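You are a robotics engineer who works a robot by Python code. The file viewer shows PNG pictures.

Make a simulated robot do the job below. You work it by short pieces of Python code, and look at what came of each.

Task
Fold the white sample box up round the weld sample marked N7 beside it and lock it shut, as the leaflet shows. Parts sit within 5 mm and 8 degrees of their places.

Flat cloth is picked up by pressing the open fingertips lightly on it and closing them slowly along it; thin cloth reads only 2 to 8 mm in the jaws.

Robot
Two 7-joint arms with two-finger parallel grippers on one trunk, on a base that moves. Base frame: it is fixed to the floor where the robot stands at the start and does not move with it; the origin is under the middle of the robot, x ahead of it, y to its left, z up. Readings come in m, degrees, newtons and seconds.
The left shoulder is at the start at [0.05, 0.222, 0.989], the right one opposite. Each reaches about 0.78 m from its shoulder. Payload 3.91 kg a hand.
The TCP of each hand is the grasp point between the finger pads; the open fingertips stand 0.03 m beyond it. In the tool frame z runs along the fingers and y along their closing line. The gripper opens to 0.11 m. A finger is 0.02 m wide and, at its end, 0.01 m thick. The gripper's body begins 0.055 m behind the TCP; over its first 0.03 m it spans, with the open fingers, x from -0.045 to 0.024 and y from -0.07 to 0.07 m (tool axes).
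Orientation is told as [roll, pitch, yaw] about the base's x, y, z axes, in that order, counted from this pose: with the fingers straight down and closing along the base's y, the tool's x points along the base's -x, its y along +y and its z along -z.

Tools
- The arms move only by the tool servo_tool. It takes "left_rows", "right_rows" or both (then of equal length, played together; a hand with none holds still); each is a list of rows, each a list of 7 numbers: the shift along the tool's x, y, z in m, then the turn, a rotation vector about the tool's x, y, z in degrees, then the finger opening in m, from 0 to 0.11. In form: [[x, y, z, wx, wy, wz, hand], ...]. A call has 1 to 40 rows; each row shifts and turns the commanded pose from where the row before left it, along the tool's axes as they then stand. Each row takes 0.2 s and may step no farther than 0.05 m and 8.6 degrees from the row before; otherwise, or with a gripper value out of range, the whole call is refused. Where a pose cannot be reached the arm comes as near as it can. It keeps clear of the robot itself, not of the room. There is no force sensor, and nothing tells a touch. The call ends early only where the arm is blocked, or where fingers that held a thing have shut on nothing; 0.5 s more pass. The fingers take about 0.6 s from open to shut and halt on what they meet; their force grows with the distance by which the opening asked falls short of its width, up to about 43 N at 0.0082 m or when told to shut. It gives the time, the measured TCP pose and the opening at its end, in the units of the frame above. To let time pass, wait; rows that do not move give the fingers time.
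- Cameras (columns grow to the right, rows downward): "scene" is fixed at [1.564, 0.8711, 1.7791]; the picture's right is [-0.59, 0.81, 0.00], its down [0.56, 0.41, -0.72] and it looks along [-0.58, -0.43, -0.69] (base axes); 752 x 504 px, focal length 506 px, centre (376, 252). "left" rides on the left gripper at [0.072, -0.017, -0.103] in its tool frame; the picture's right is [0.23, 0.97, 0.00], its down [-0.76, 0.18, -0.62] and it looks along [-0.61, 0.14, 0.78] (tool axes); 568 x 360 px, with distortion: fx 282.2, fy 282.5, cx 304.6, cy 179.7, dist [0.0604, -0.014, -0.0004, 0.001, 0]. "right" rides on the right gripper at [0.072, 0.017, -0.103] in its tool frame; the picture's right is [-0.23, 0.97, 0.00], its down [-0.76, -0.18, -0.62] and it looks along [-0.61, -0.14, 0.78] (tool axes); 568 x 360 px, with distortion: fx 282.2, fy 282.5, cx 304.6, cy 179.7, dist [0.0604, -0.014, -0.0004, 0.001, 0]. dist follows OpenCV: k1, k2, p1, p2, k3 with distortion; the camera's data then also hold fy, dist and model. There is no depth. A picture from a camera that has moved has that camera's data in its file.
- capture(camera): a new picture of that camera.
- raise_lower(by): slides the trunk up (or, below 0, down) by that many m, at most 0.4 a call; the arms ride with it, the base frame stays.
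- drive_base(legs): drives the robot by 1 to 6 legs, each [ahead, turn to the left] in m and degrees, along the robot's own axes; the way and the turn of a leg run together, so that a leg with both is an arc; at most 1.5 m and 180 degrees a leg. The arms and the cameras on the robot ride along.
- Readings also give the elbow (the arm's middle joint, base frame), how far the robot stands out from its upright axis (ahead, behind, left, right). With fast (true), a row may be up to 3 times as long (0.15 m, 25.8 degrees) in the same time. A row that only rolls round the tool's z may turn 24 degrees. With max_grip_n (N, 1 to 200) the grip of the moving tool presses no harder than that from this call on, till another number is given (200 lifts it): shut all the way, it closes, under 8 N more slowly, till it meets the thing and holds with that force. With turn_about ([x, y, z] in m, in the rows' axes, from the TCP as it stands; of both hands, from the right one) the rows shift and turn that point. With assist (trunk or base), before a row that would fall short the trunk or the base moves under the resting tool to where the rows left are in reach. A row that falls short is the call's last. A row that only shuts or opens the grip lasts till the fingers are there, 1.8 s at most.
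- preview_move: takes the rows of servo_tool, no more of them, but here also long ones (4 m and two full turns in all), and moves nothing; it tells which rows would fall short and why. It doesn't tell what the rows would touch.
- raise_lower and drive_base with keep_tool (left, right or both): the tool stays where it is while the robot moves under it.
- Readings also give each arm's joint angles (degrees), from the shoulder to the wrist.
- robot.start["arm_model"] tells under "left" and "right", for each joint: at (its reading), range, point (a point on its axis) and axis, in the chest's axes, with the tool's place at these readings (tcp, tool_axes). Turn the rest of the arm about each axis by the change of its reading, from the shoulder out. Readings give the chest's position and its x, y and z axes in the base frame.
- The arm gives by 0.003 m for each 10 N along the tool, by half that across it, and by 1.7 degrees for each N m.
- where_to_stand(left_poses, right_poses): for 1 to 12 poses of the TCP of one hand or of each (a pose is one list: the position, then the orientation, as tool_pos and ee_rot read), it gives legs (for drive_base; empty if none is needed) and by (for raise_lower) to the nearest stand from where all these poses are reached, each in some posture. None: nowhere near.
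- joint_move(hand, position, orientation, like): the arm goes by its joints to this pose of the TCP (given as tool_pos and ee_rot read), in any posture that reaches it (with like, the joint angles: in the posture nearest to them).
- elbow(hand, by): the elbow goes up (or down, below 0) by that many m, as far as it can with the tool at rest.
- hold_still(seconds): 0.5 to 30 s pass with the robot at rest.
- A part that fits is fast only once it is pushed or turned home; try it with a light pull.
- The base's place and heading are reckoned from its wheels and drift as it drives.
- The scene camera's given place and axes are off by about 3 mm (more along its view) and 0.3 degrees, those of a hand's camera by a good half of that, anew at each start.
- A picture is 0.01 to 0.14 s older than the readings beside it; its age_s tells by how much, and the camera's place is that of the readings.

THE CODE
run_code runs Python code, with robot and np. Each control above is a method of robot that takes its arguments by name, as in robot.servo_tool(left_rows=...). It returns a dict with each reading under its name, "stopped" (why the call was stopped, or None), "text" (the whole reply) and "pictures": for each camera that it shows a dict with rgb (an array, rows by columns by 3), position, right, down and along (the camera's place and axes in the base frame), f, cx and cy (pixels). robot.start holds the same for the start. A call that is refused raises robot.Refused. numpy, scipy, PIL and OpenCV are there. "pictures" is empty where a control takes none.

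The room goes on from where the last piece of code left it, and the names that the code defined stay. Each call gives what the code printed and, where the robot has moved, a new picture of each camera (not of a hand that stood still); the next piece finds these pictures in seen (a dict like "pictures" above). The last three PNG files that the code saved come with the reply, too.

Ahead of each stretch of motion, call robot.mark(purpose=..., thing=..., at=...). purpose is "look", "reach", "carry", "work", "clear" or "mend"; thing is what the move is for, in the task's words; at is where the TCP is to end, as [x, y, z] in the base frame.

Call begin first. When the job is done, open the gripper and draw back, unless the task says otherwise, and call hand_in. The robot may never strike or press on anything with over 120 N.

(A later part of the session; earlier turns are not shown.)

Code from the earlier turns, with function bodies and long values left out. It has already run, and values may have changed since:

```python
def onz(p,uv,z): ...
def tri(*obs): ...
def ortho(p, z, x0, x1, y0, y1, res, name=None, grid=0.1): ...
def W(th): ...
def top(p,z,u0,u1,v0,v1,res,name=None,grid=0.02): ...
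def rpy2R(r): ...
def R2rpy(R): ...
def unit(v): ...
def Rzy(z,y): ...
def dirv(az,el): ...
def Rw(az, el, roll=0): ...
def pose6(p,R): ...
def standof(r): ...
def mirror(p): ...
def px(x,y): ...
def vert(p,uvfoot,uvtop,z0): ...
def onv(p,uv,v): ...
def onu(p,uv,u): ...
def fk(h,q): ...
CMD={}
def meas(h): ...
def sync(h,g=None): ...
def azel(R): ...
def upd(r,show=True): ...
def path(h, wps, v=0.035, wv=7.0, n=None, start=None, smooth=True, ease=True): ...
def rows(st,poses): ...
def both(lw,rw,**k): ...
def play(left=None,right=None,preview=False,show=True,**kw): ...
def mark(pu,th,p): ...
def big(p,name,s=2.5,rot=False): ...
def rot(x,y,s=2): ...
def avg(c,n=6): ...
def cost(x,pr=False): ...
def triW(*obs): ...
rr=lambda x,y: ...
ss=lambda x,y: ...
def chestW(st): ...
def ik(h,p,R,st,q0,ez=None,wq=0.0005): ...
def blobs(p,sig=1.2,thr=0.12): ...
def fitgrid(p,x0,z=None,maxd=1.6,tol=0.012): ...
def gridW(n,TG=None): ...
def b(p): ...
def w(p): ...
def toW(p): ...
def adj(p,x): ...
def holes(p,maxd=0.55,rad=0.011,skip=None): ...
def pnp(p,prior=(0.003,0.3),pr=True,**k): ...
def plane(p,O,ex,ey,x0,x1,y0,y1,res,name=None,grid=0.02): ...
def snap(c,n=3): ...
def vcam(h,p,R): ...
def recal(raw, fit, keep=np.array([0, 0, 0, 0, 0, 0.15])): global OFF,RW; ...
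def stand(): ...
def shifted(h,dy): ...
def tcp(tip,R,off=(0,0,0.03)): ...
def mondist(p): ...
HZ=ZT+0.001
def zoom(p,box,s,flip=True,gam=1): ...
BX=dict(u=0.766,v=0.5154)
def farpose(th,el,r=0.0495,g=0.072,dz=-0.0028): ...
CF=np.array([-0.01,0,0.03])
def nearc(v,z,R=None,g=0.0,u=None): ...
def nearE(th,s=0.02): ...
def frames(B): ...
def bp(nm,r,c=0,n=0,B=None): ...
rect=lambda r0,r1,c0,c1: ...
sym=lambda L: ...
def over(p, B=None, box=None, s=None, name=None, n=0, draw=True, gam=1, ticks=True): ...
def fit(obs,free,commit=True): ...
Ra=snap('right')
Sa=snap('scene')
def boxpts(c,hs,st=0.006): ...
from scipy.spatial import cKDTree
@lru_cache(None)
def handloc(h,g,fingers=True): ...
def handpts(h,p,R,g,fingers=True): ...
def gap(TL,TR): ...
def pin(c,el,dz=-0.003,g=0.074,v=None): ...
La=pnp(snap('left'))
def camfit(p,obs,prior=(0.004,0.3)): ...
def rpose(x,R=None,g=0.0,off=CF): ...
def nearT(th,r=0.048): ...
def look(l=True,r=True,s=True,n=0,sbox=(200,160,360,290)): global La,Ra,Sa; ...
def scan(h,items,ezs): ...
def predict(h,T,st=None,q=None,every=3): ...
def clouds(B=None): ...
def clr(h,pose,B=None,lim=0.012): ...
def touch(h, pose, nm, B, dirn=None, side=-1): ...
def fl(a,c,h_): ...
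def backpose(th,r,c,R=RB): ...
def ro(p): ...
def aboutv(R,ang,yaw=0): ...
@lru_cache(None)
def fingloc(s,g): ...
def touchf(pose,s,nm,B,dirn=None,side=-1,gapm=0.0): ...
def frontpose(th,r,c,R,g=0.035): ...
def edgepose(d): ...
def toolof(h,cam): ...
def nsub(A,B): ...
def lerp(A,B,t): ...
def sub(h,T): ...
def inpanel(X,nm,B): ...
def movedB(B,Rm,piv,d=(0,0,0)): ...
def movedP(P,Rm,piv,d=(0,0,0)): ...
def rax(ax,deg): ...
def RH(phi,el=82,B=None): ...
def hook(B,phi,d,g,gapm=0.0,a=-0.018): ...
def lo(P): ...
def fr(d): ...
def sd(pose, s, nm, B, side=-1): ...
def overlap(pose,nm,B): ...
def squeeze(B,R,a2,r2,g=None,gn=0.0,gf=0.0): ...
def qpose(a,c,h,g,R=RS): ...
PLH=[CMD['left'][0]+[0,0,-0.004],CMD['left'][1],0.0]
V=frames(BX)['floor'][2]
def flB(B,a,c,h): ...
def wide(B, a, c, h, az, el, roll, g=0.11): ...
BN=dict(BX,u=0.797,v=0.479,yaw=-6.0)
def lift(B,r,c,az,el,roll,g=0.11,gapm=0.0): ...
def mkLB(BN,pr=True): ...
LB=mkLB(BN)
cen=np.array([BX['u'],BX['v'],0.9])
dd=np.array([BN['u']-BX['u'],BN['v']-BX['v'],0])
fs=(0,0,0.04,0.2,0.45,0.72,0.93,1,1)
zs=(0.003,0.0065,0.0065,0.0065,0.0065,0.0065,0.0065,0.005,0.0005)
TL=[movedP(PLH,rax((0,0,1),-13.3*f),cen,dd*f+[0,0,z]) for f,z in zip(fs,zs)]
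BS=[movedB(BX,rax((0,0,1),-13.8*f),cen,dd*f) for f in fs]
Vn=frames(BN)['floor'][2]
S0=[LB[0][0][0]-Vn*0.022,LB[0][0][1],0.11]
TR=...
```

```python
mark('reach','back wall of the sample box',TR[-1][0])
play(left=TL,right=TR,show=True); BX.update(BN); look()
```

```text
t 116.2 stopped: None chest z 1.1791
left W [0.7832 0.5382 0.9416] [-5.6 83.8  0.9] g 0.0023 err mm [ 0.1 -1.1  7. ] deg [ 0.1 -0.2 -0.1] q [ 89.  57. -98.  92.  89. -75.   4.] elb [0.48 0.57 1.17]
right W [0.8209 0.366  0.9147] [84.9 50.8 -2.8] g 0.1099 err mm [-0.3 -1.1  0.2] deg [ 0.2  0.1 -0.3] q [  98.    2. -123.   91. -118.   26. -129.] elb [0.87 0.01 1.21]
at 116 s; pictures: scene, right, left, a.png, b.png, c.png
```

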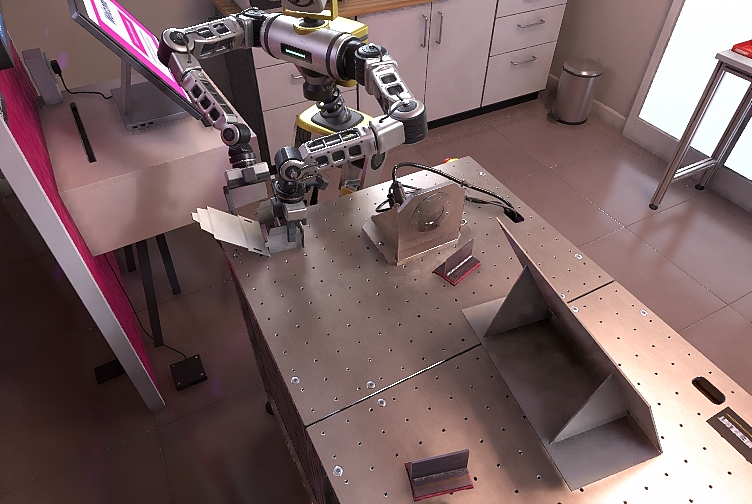

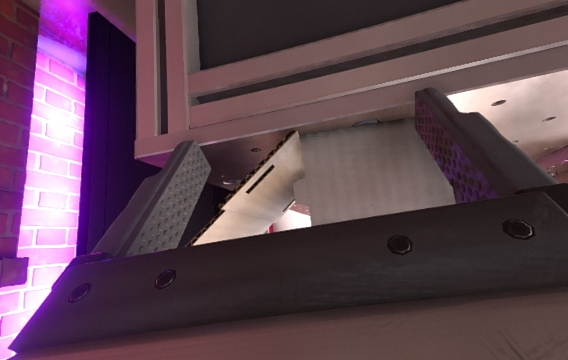

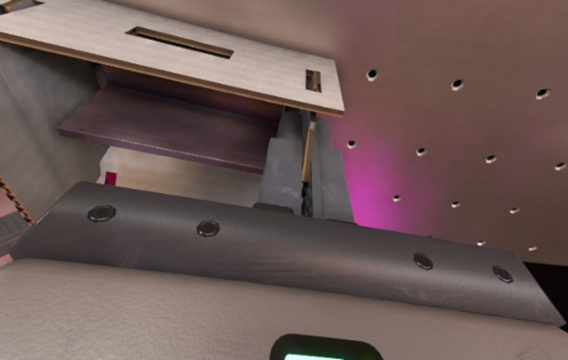

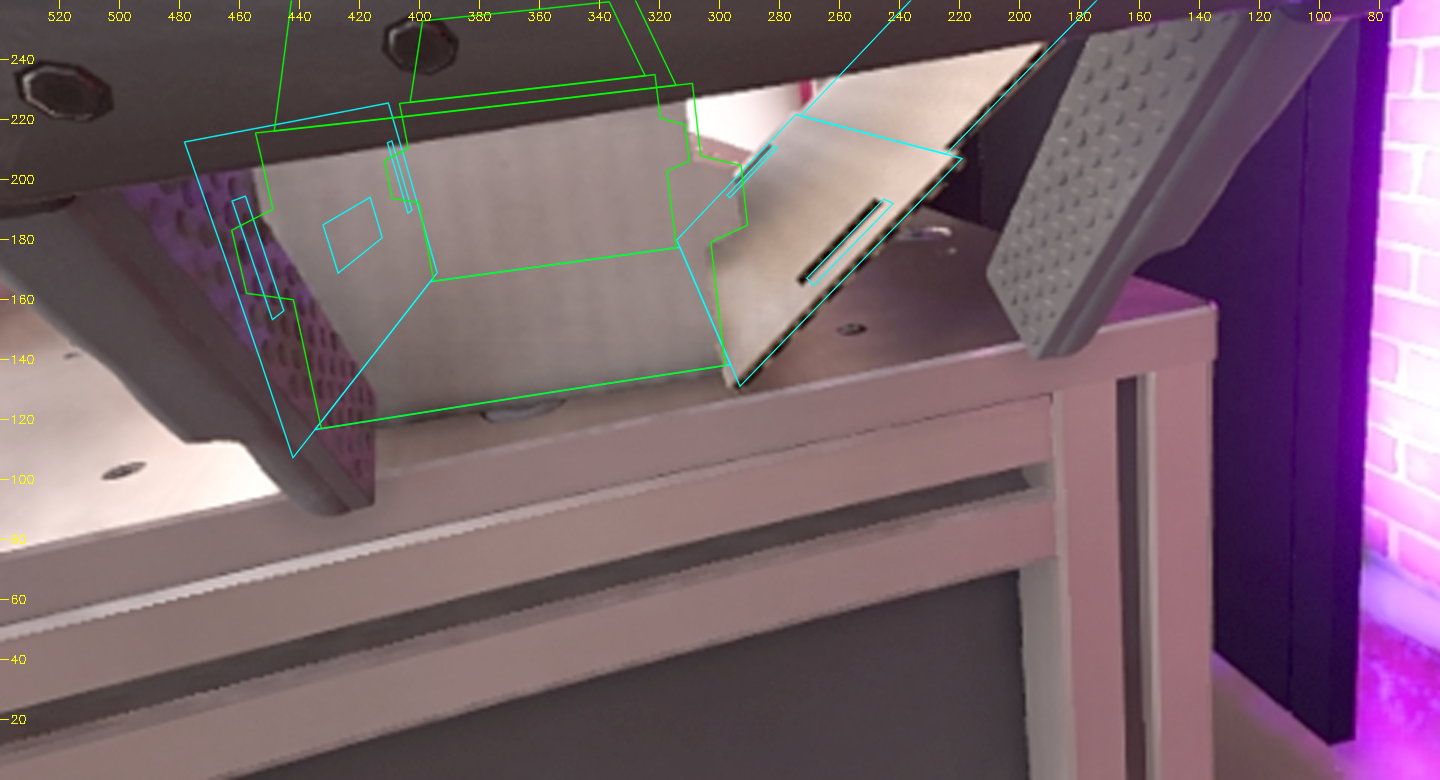

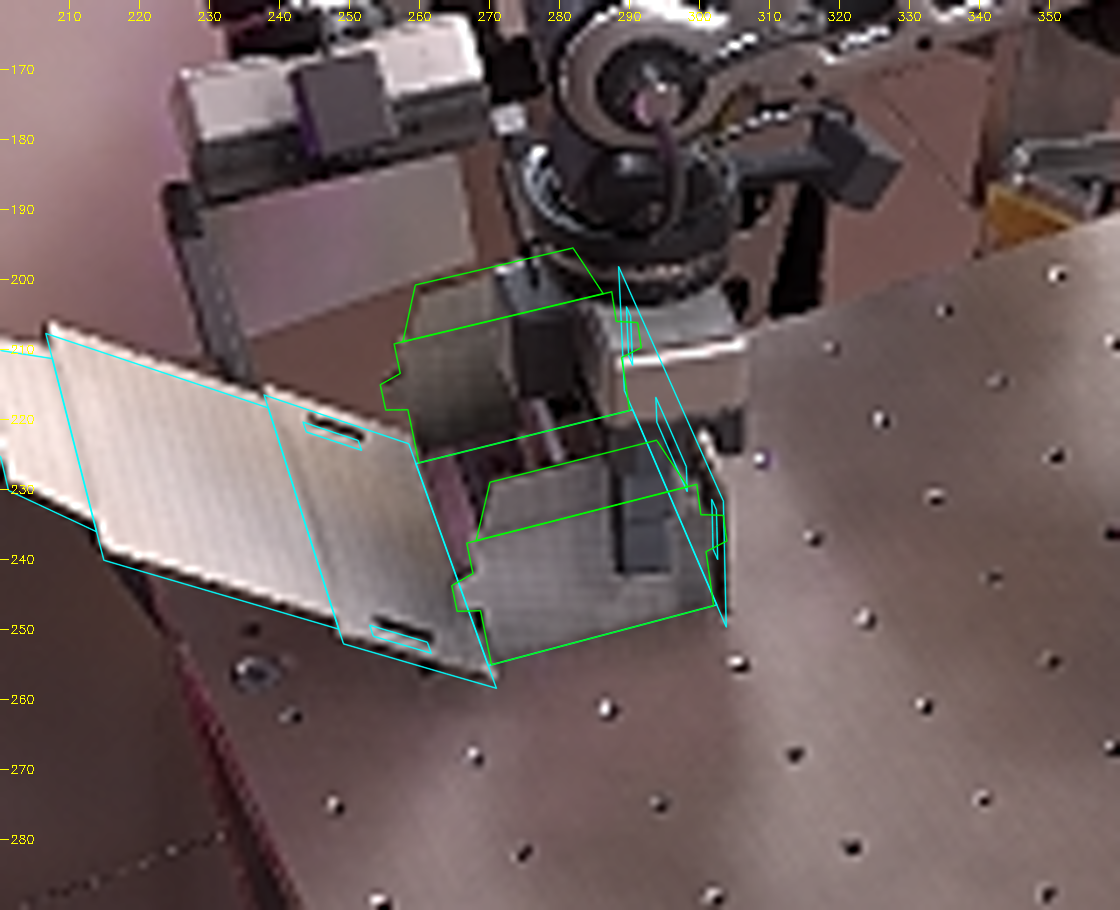

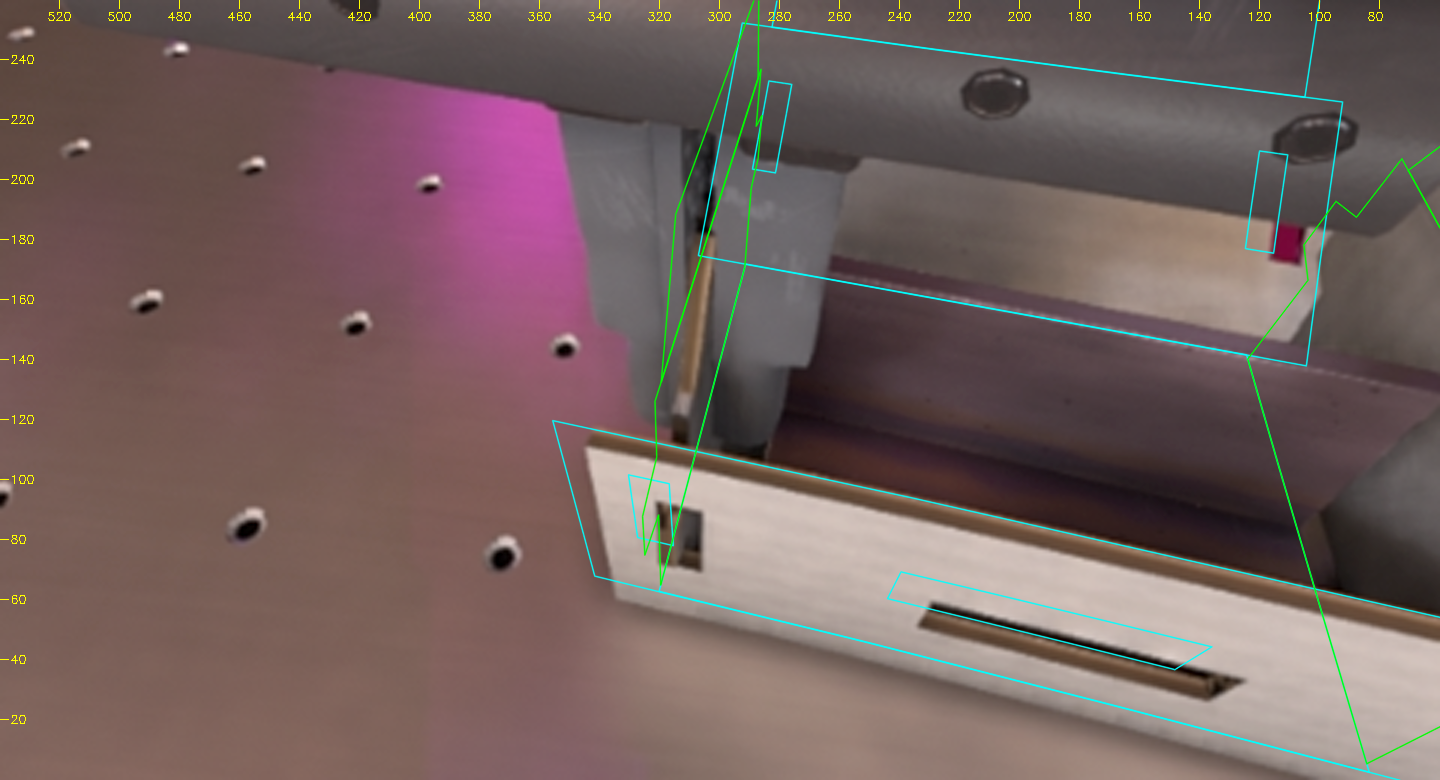

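```python
LQ=pnp(La); LQ['inv']=La['inv']; RQ=pnp(Ra); RQ['inv']=Ra['inv']
obs=[(LQ,('front',0.06,0.0714,-0.001),(585,446)),(LQ,('front',0.0,0.0714,-0.001),(617,597)),(LQ,('front',0.048,0.0617,-0.001),(655,501)),(LQ,('front',0.0245,0.0557,-0.001),(703,572)),(LQ,('front',0.0355,0.021,-0.001),(931,601)),(LQ,('front',0.0235,0.021,-0.001),(917,625)),(LQ,('front',0.0355,-0.021,-0.001),(1247,681)),(LQ,('front',0.0235,-0.021,-0.001),(1210,701)),(LQ,('back',0.0245,-0.0557,0.001),(1269,261)),(LQ,('back',0.0245,-0.0617,0.001),(1301,265)),
(Sa,('lid',0.0885,-0.0635,0.001),(50,322)),(Sa,('back',0.0622,-0.0714,0.001),(265,386)),(Sa,('back',0.0622,0.0714,0.001),(346,634)),(Sa,('back',0.036,0.0587,0.001),(402,628)),(Sa,('back',0.036,-0.0587,0.001),(336,427))]
fit(obs,['u','v','yaw','front','back'])
q2=camfit(RQ,[(('back',0.0622,-0.0714,0),(961,156)),(('back',0,-0.0714,0),(736,387)),(('near',0.042,0.0493,-0.001),(741,165)),(('near',0.0295,0.0493,-0.001),(748,226))],prior=(0.002,0.1))
t=toolof('right',q2); print('right true-cmd',np.round((t[0]-CMD['right'][0])*1e3,1))
over(LQ,name='c.png',n=-0.001,box=(0,0,480,260))
```

```text
pnp n 7 mm [0.  2.7 0.4] deg [-0.17  0.01  0.04] rms 0.1
too few holes
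{'u': 0.7947, 'v': 0.4767, 'yaw': -6.1077, 'front': 85.1501, 'back': 39.4157} res [ 1.3 -0.1  0.8  0.2 -0.4  0.2  1.8  0.9 -0.6  0.3  0.1 -0.1 -1.9  0.3 -0.6  0.  -0.8  0.4  0.2  0.2  0.2  0.5  0.6  0.1  0.3  0.2  0.5  0.4  0.3  0.2]
cam mm [-1.8 -1.3 -0.4] [0.01 0.01 0.01] [-0.4 -0.5 -0.6  0.1  0.4  0.1  0.6  0.3]
right true-cmd [-1.8 -1.9 -0. ]
at 116 s; pictures: c.png
```

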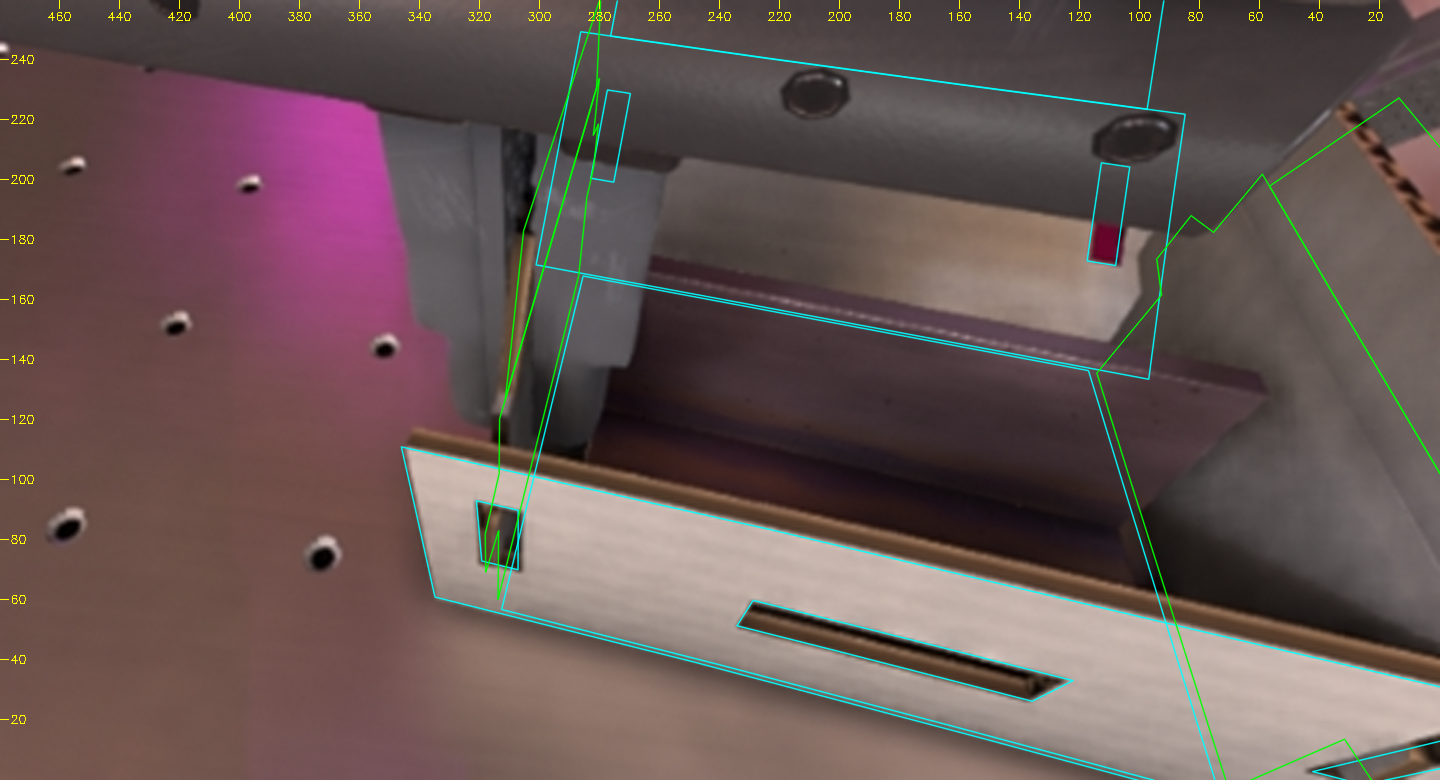

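```python
ROFF=np.array([-0.0012,-0.0016,0.0]); LB=mkLB(dict(BX),pr=False)
TR=[ro(lerp([LB[0][0][0]-Vn*0.02,LB[0][0][1],0.11],LB[0][0],0.65))]+[ro(p) for p,B in LB]; TR=sub('right',TR)
print(gap(None,TR),clr('left',[CMD['left'][0]+[-0.002,0,0.009],CMD['left'][1],0.002],dict(BX,back=92),lim=0.03))
mark('work','back wall of the sample box',TR[-1][0])
play(right=TR,show=True); BX.update(back=78); look(sbox=(200,140,360,280))
```

```text
[101  94  97  97  95  93  89  83] {'front': 18.0, 'lid': 20.0, 'flap': 22.0, 'far': 1.0, 'fd': 1.0, 'sample': 5.0}
t 118.2 stopped: None chest z 1.1791
left W [0.7833 0.5383 0.9416] [-5.7 83.8  0.9] g 0.0023 err mm [ 0.1 -1.   7. ] deg [ 0.1 -0.2 -0.2] q [ 89.  57. -98.  92.  89. -75.   4.] elb [0.48 0.57 1.17]
right W [0.7885 0.3909 0.9481] [83.  50.9 -0.4] g 0.1099 err mm [ 0.5 -2.3  0.9] deg [ 0.1 -0.2 -0.6] q [ 102.   -3. -119.   91. -115.   32. -123.] elb [0.86 0.03 1.23]
at 118 s; pictures: scene, right, a.png, b.png, c.png
```

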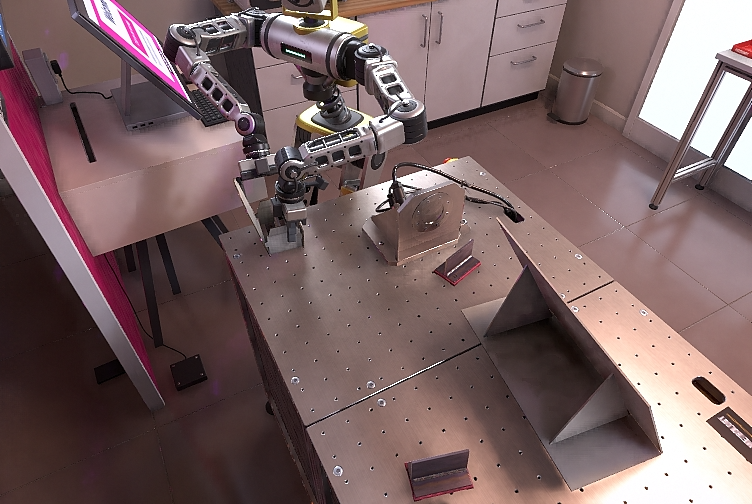

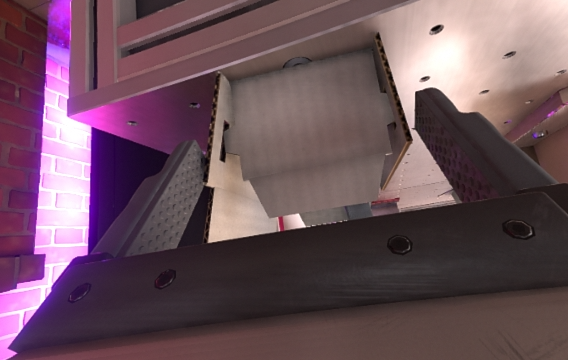

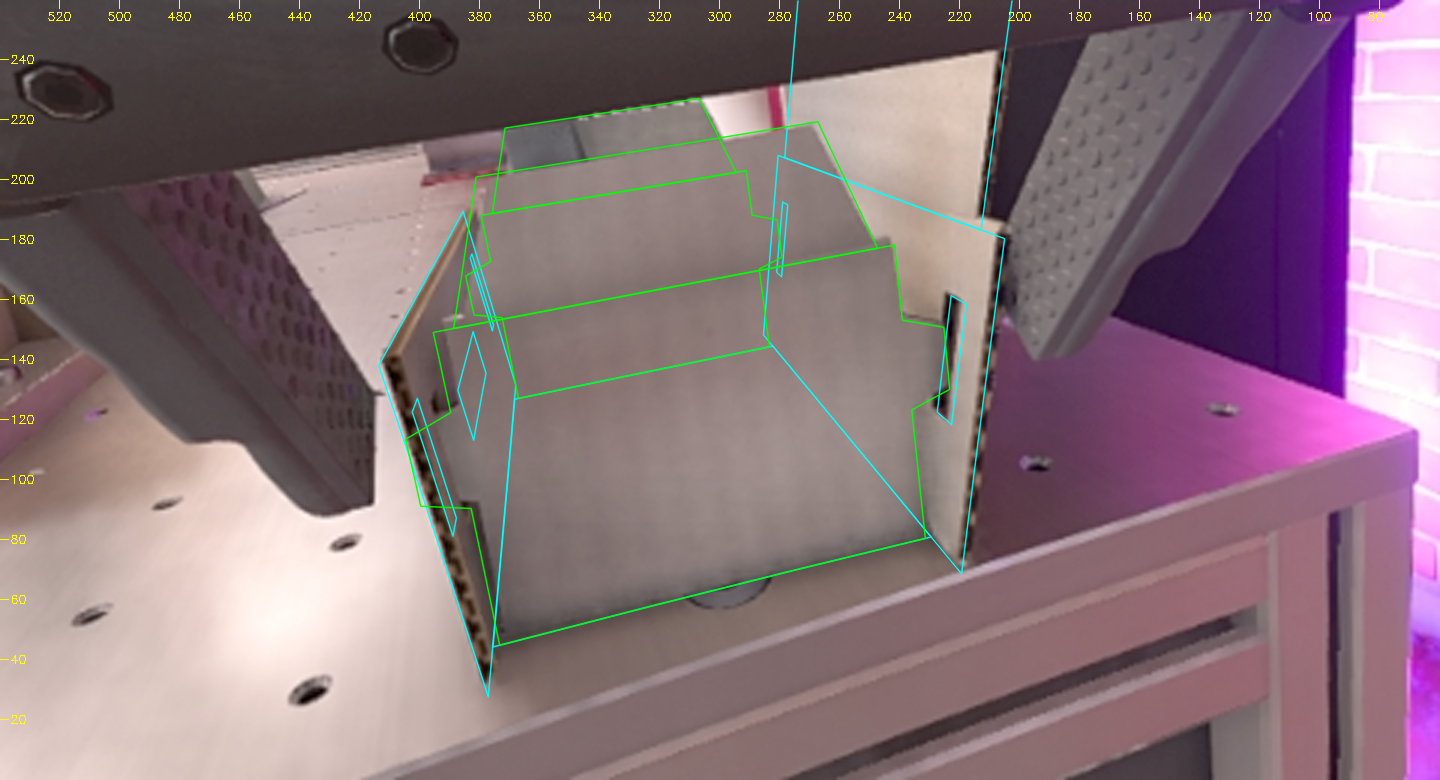

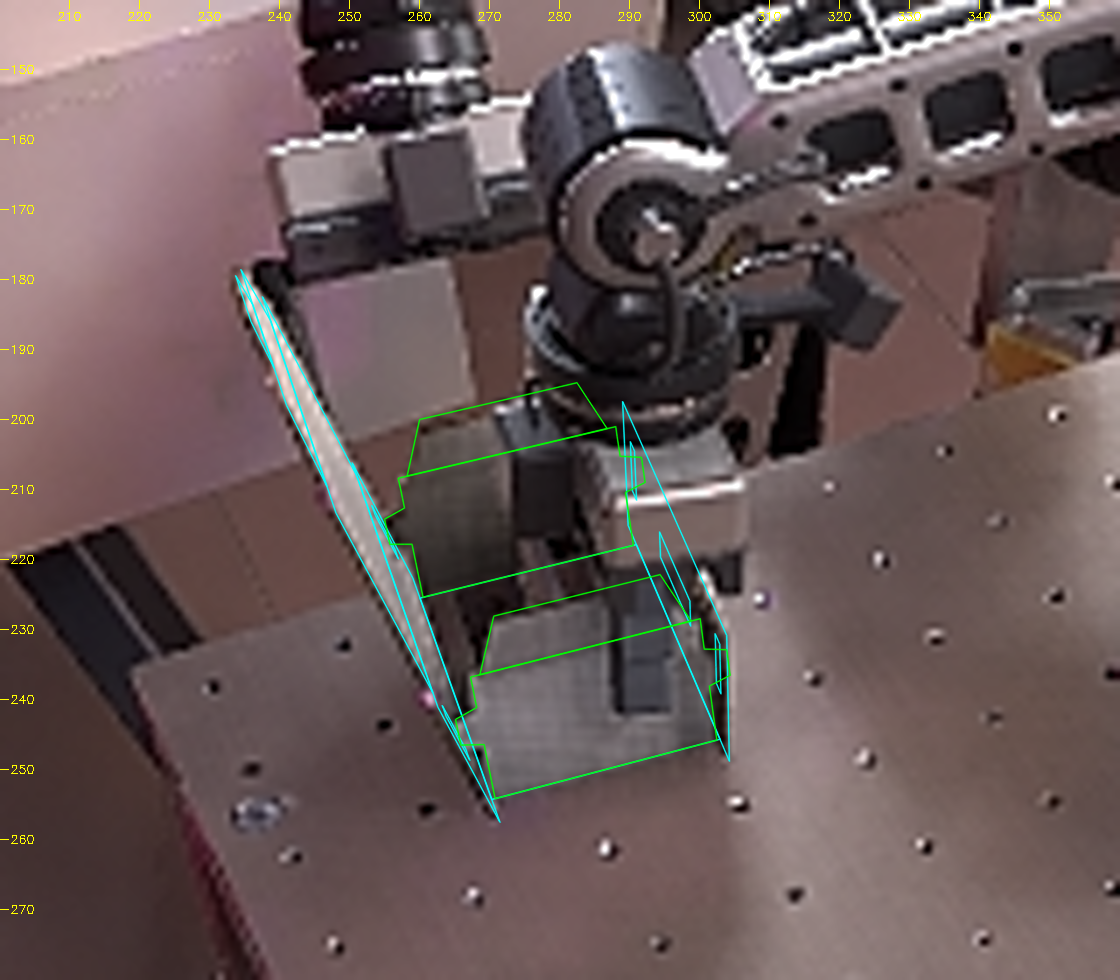

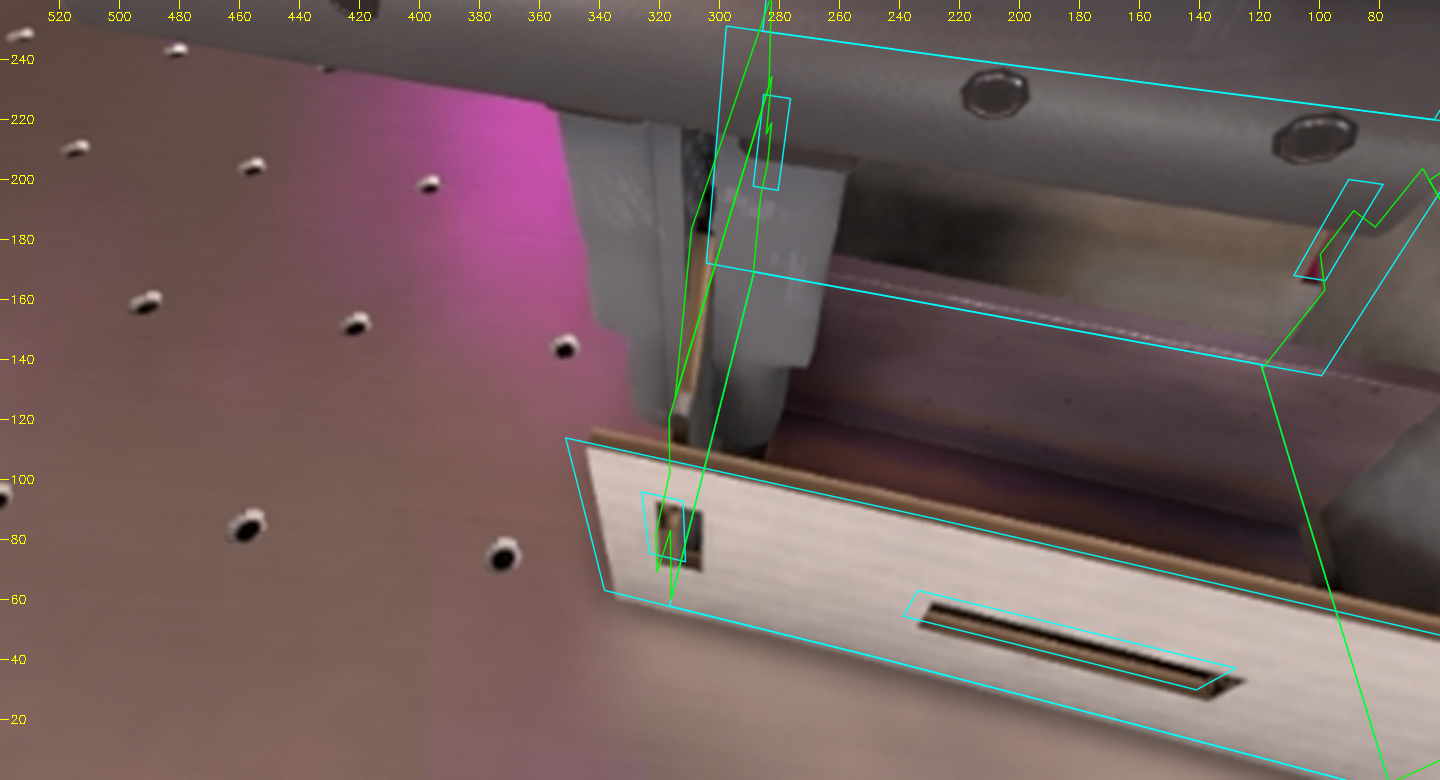

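```python
RQ=pnp(Ra); RQ['inv']=Ra['inv']; t=toolof('right',RQ); print('right true-cmd',np.round((t[0]-CMD['right'][0])*1e3,1))
q2=camfit(RQ,[(('front',0.06,-0.0714,0),(391,357)),(('front',0,-0.0714,0),(491,688)),(('back',0,-0.0714,0),(966,568)),(('near',0.0595,0.0413,-0.001),(890,238)),(('nd',0.0245,0.0295,-0.001),(813,124)),(('near',0.045,0.0413,-0.001),(900,316)),(('near',0.027,-0.0413,-0.001),(478,502))],prior=(0.002,0.1))
t=toolof('right',q2); off=t[0]-CMD['right'][0]; print('right true-cmd (box)',np.round(off*1e3,1))
PSQ=wide(BX,0.0475,-0.060,0.050,90,51,0,0.095); print(np.round((PSQ[0]-t[0])*1e3,1), clr('right',[PSQ[0],PSQ[1],0.087],dict(BX,front=90,back=90)))
ROFF=np.array([off[0]-0.0007,off[1],off[2]]); PSQ=ro(PSQ)
mark('work','press front and back walls home on the tabs',PSQ[0])
play(right=[lerp(CMD['right'],PSQ,0.5),PSQ,[PSQ[0],PSQ[1],0.090]],show=True,max_grip_n=30); BX.update(back=85); look(s=False)
```

```text
pnp n 2 mm [-0.4 -2.8 -0.2] deg [-0.07 -0.05  0.04] rms 0.02
right true-cmd [ 0.6 -2.1  0.9]
cam mm [-0.5 -0.  -0.1] [ 0.28  0.13 -0.01] [ 1.4 -0.8 -1.   0.9  2.4  1.1 -1.4 -1.5 -1.6  1.1 -0.6 -0.3  0.6 -0.5]
right true-cmd (box) [ 0.  -2.   1.3]
[-2.5  0.5  0.5] {'front': 1.0, 'back': 1.0, 'lid': 4.0, 'near': 2.0, 'nd': 8.0}
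t 120.3 stopped: None chest z 1.1791
left W [0.7834 0.5385 0.9416] [-5.7 83.8  0.9] g 0.0023 err mm [ 0.3 -0.8  7. ] deg [ 0.1 -0.2 -0.2] q [ 89.  57. -98.  92.  89. -75.   3.] elb [0.48 0.57 1.17]
right W [0.7857 0.3923 0.9481] [83.1 51.2 -0.4] g 0.0901 err mm [-0.5 -1.3  0.4] deg [-0.2 -0.2 -0.5] q [ 102.   -4. -118.   91. -114.   32. -123.] elb [0.86 0.03 1.23]
at 120 s; pictures: scene, right, a.png, c.png
```

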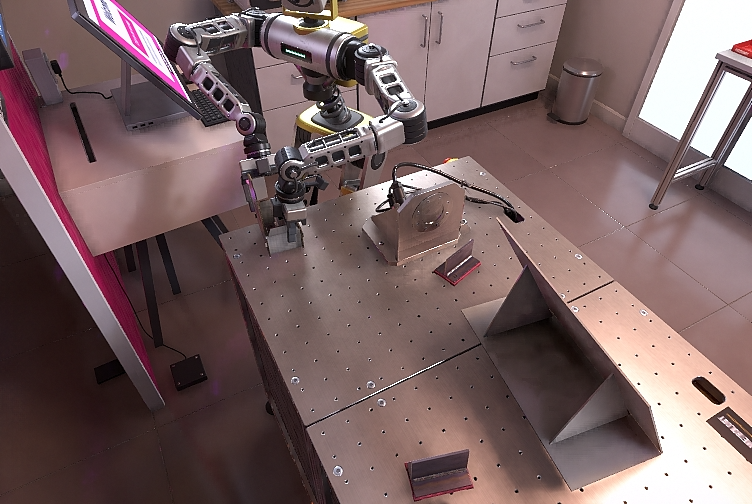

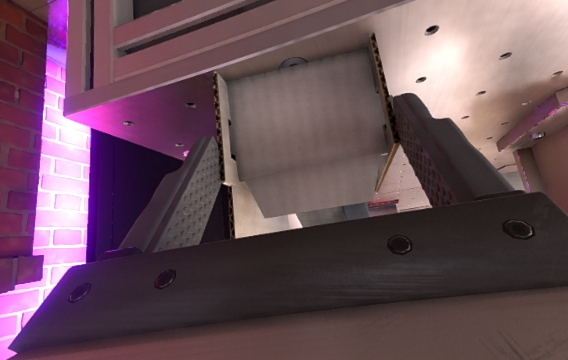

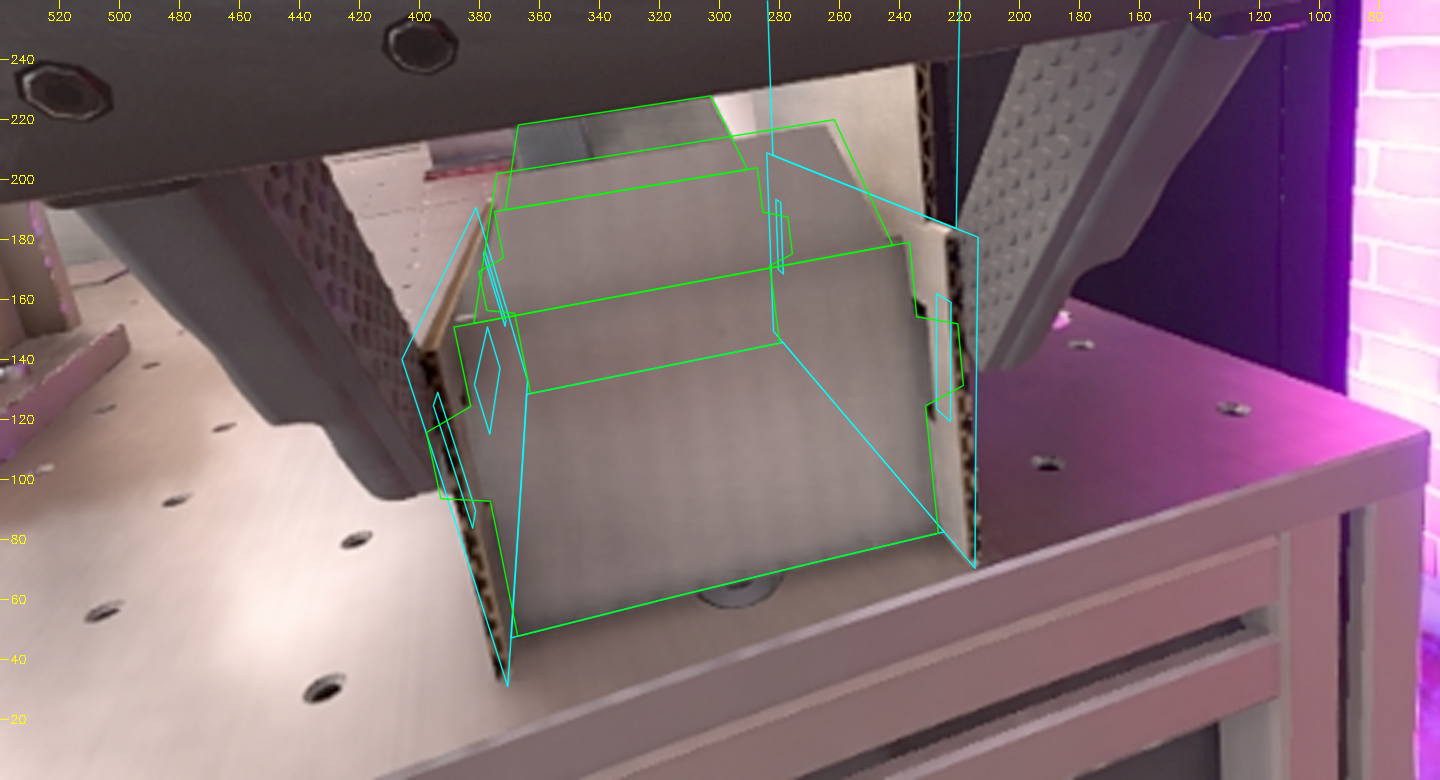

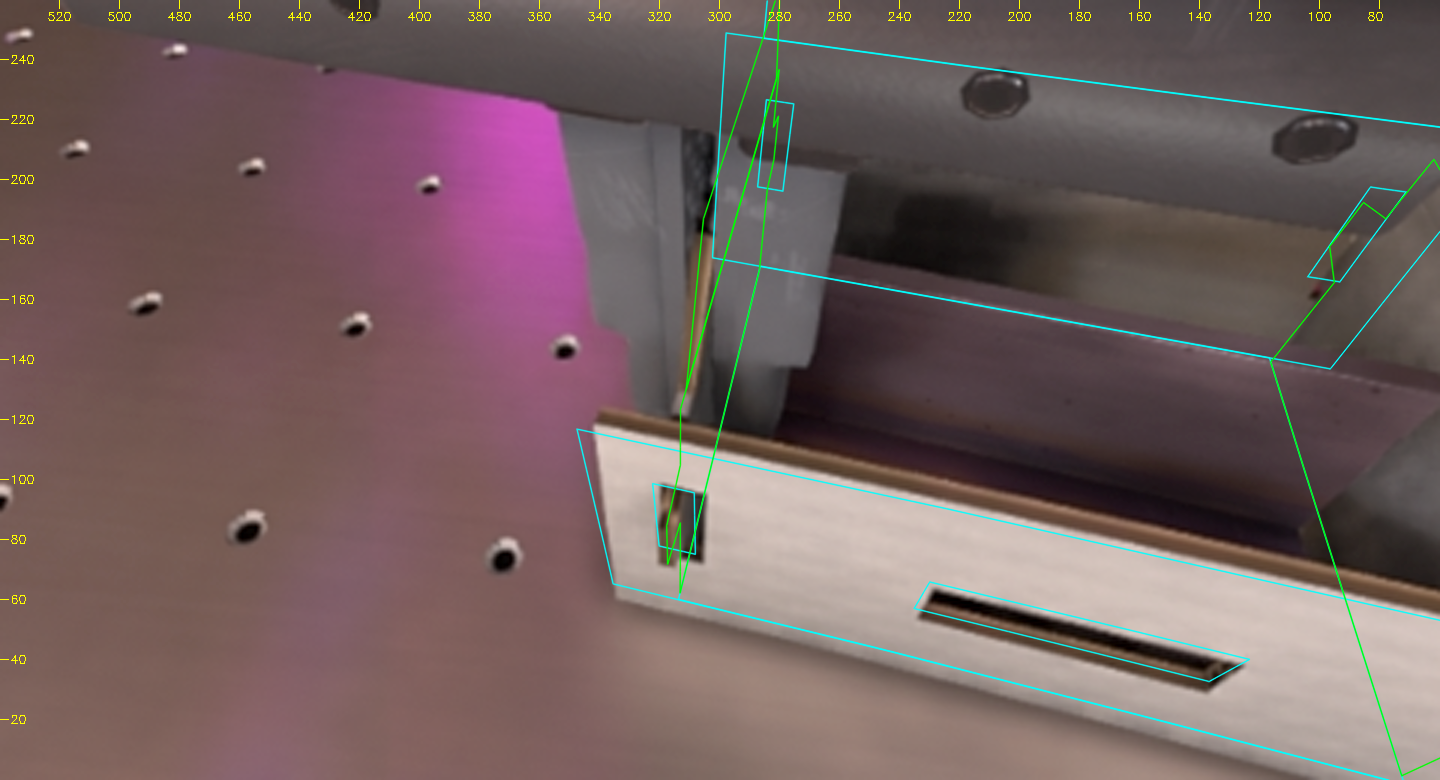

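```python
play(right=[[PSQ[0],PSQ[1],0.078]],show=True,max_grip_n=30); BX.update(back=90,front=90); look(sbox=(200,140,360,280))
```

```text
t 121.3 stopped: None chest z 1.1791
left W [0.7836 0.5386 0.9416] [-6.5 83.8  0. ] g 0.0023 err mm [ 0.4 -0.7  7. ] deg [-0.  -0.2 -0.1] q [ 89.  57. -98.  92.  89. -75.   4.] elb [0.48 0.57 1.17]
right W [0.7862 0.3917 0.9484] [83.3 51.1 -0.5] g 0.0874 err mm [-0.1 -2.   0.7] deg [-0.1 -0.3 -0.2] q [ 102.   -4. -118.   91. -114.   32. -123.] elb [0.86 0.03 1.23]
at 121 s; pictures: scene, a.png, b.png, c.png
```

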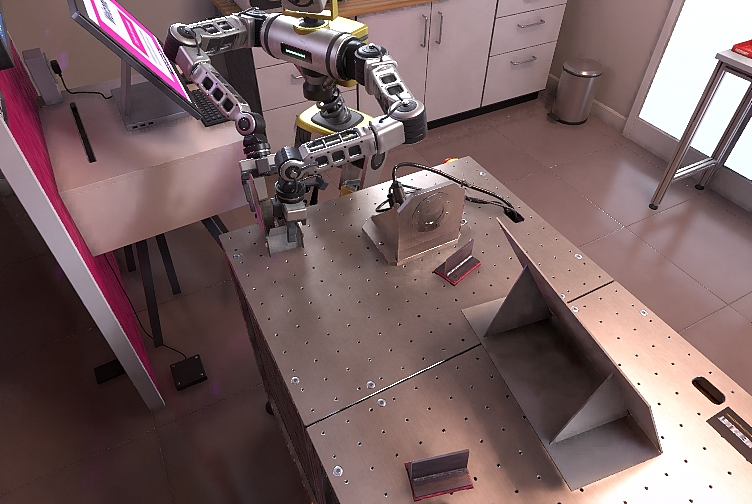

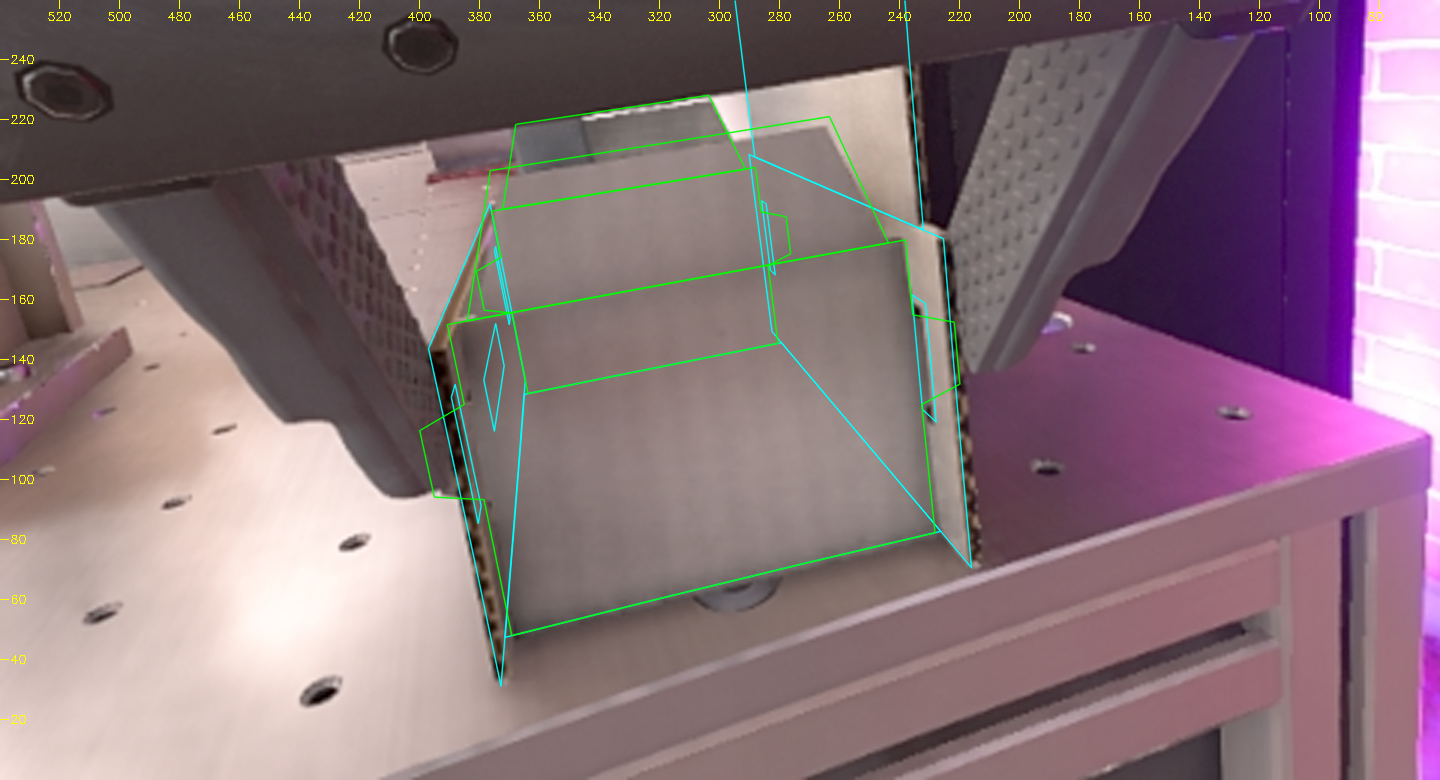

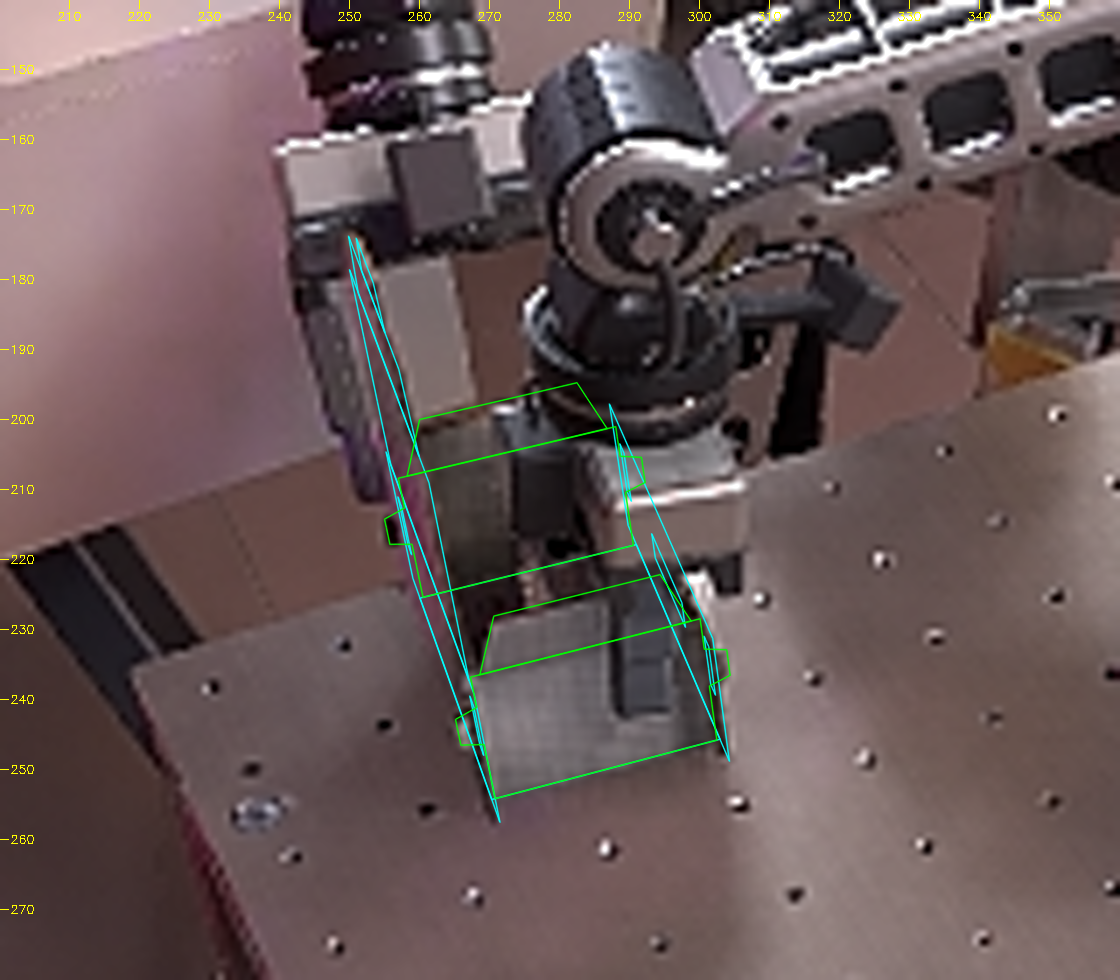

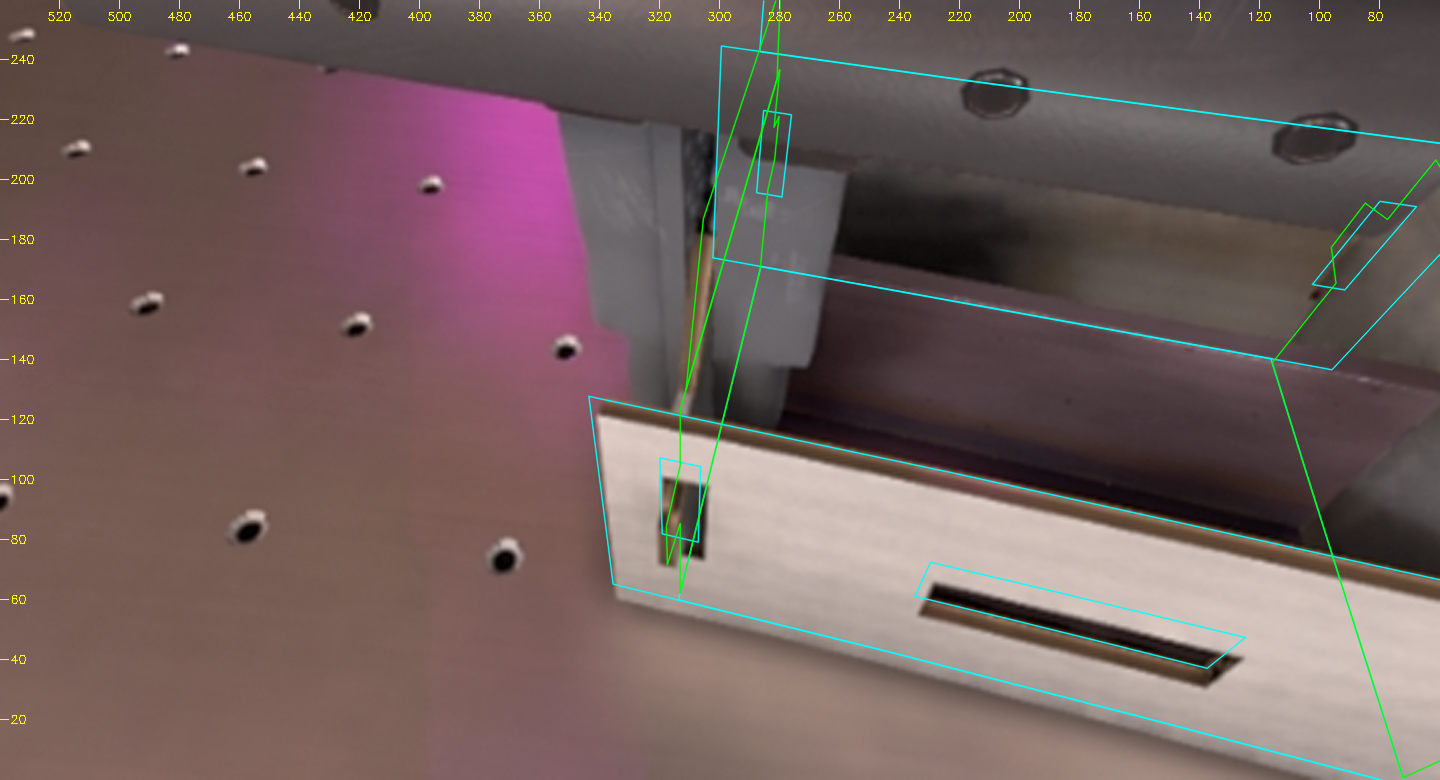

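```python
LQ=pnp(La); LQ['inv']=La['inv']
ob=[(('front',0.06,0.0714,-0.001),(596,414)),(('front',0.0,0.0714,-0.001),(617,598)),(('front',0.048,0.0617,-0.001),(663,477)),(('front',0.0245,0.0557,-0.001),(705,560)),(('front',0.0355,0.021,-0.001),(933,582)),(('front',0.0235,0.021,-0.001),(918,613)),(('front',0.0355,-0.021,-0.001),(1244,658)),(('front',0.0235,-0.021,-0.001),(1206,688))]
fit([(LQ,a_,b_) for a_,b_ in ob],['u','v','z','yaw','front'],commit=False)
fit([(LQ,a_,b_) for a_,b_ in ob],['u','v','yaw'],commit=True)
q2=camfit(LQ,ob,prior=(0.002,0.1)); tL=toolof('left',q2); print('left true-cmd',np.round((tL[0]-CMD['left'][0])*1e3,1), inpanel(tL[0],'floor',BX))
for nm,xy,h in (('base far-front',(747,528),0.005),('base near-front',(1338,680),0.005),('web top front edge far',(830,272),0.051),('web top front edge near',(1400,381),0.051),('web top back',(835,256),0.051),('web top back',(1400,362),0.051)):
    print(nm,inpanel(onz(q2,La['inv'](*xy),HZ+h),'floor',BX) if onz.__code__.co_argcount==3 else inpanel(onz(q2,*La['inv'](*xy),HZ+h),'floor',BX))
over(q2,name='c.png',box=(0,0,300,220),s=4,gam=0.6,n=0.001)
```

```text
pnp n 7 mm [1.1 1.6 1.7] deg [-0.19  0.01  0.07] rms 0.14
{'u': 0.7952, 'v': 0.4768, 'z': -0.0015, 'yaw': -6.2382, 'front': 90.3456} res [-0.1 -0.6  0.1 -0.1 -0.9  0.3  0.9  0.5  0.   0.3  0.4 -0.3 -0.1 -0.1 -0.2  0.1]
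{'u': 0.7949, 'v': 0.4771, 'yaw': -6.0762} res [ 1.2 -0.3  0.9  0.1  0.   0.5  1.5  0.7 -0.3  0.5  0.1 -0.1 -1.7  0.1 -1.4  0.3]
cam mm [-0.7  0.2  1.4] [-0.02 -0.05  0.08] [ 0.1 -0.9  0.1  0.1 -0.8  0.1  1.   0.5 -0.   0.3  0.3 -0.2 -0.3  0.  -0.2  0.3]
left true-cmd [-2.4 -0.1 10.9] [-20.6  60.2  64.5]
base far-front [-27.1  50.2   5. ]
base near-front [-28.6 -51.5   5. ]
web top front edge far [-0.4 43.4 51. ]
web top front edge near [ -1.3 -44.8  51. ]
web top back [ 3.7 43.  51. ]
web top back [  2.8 -46.   51. ]
at 121 s; pictures: c.png
```

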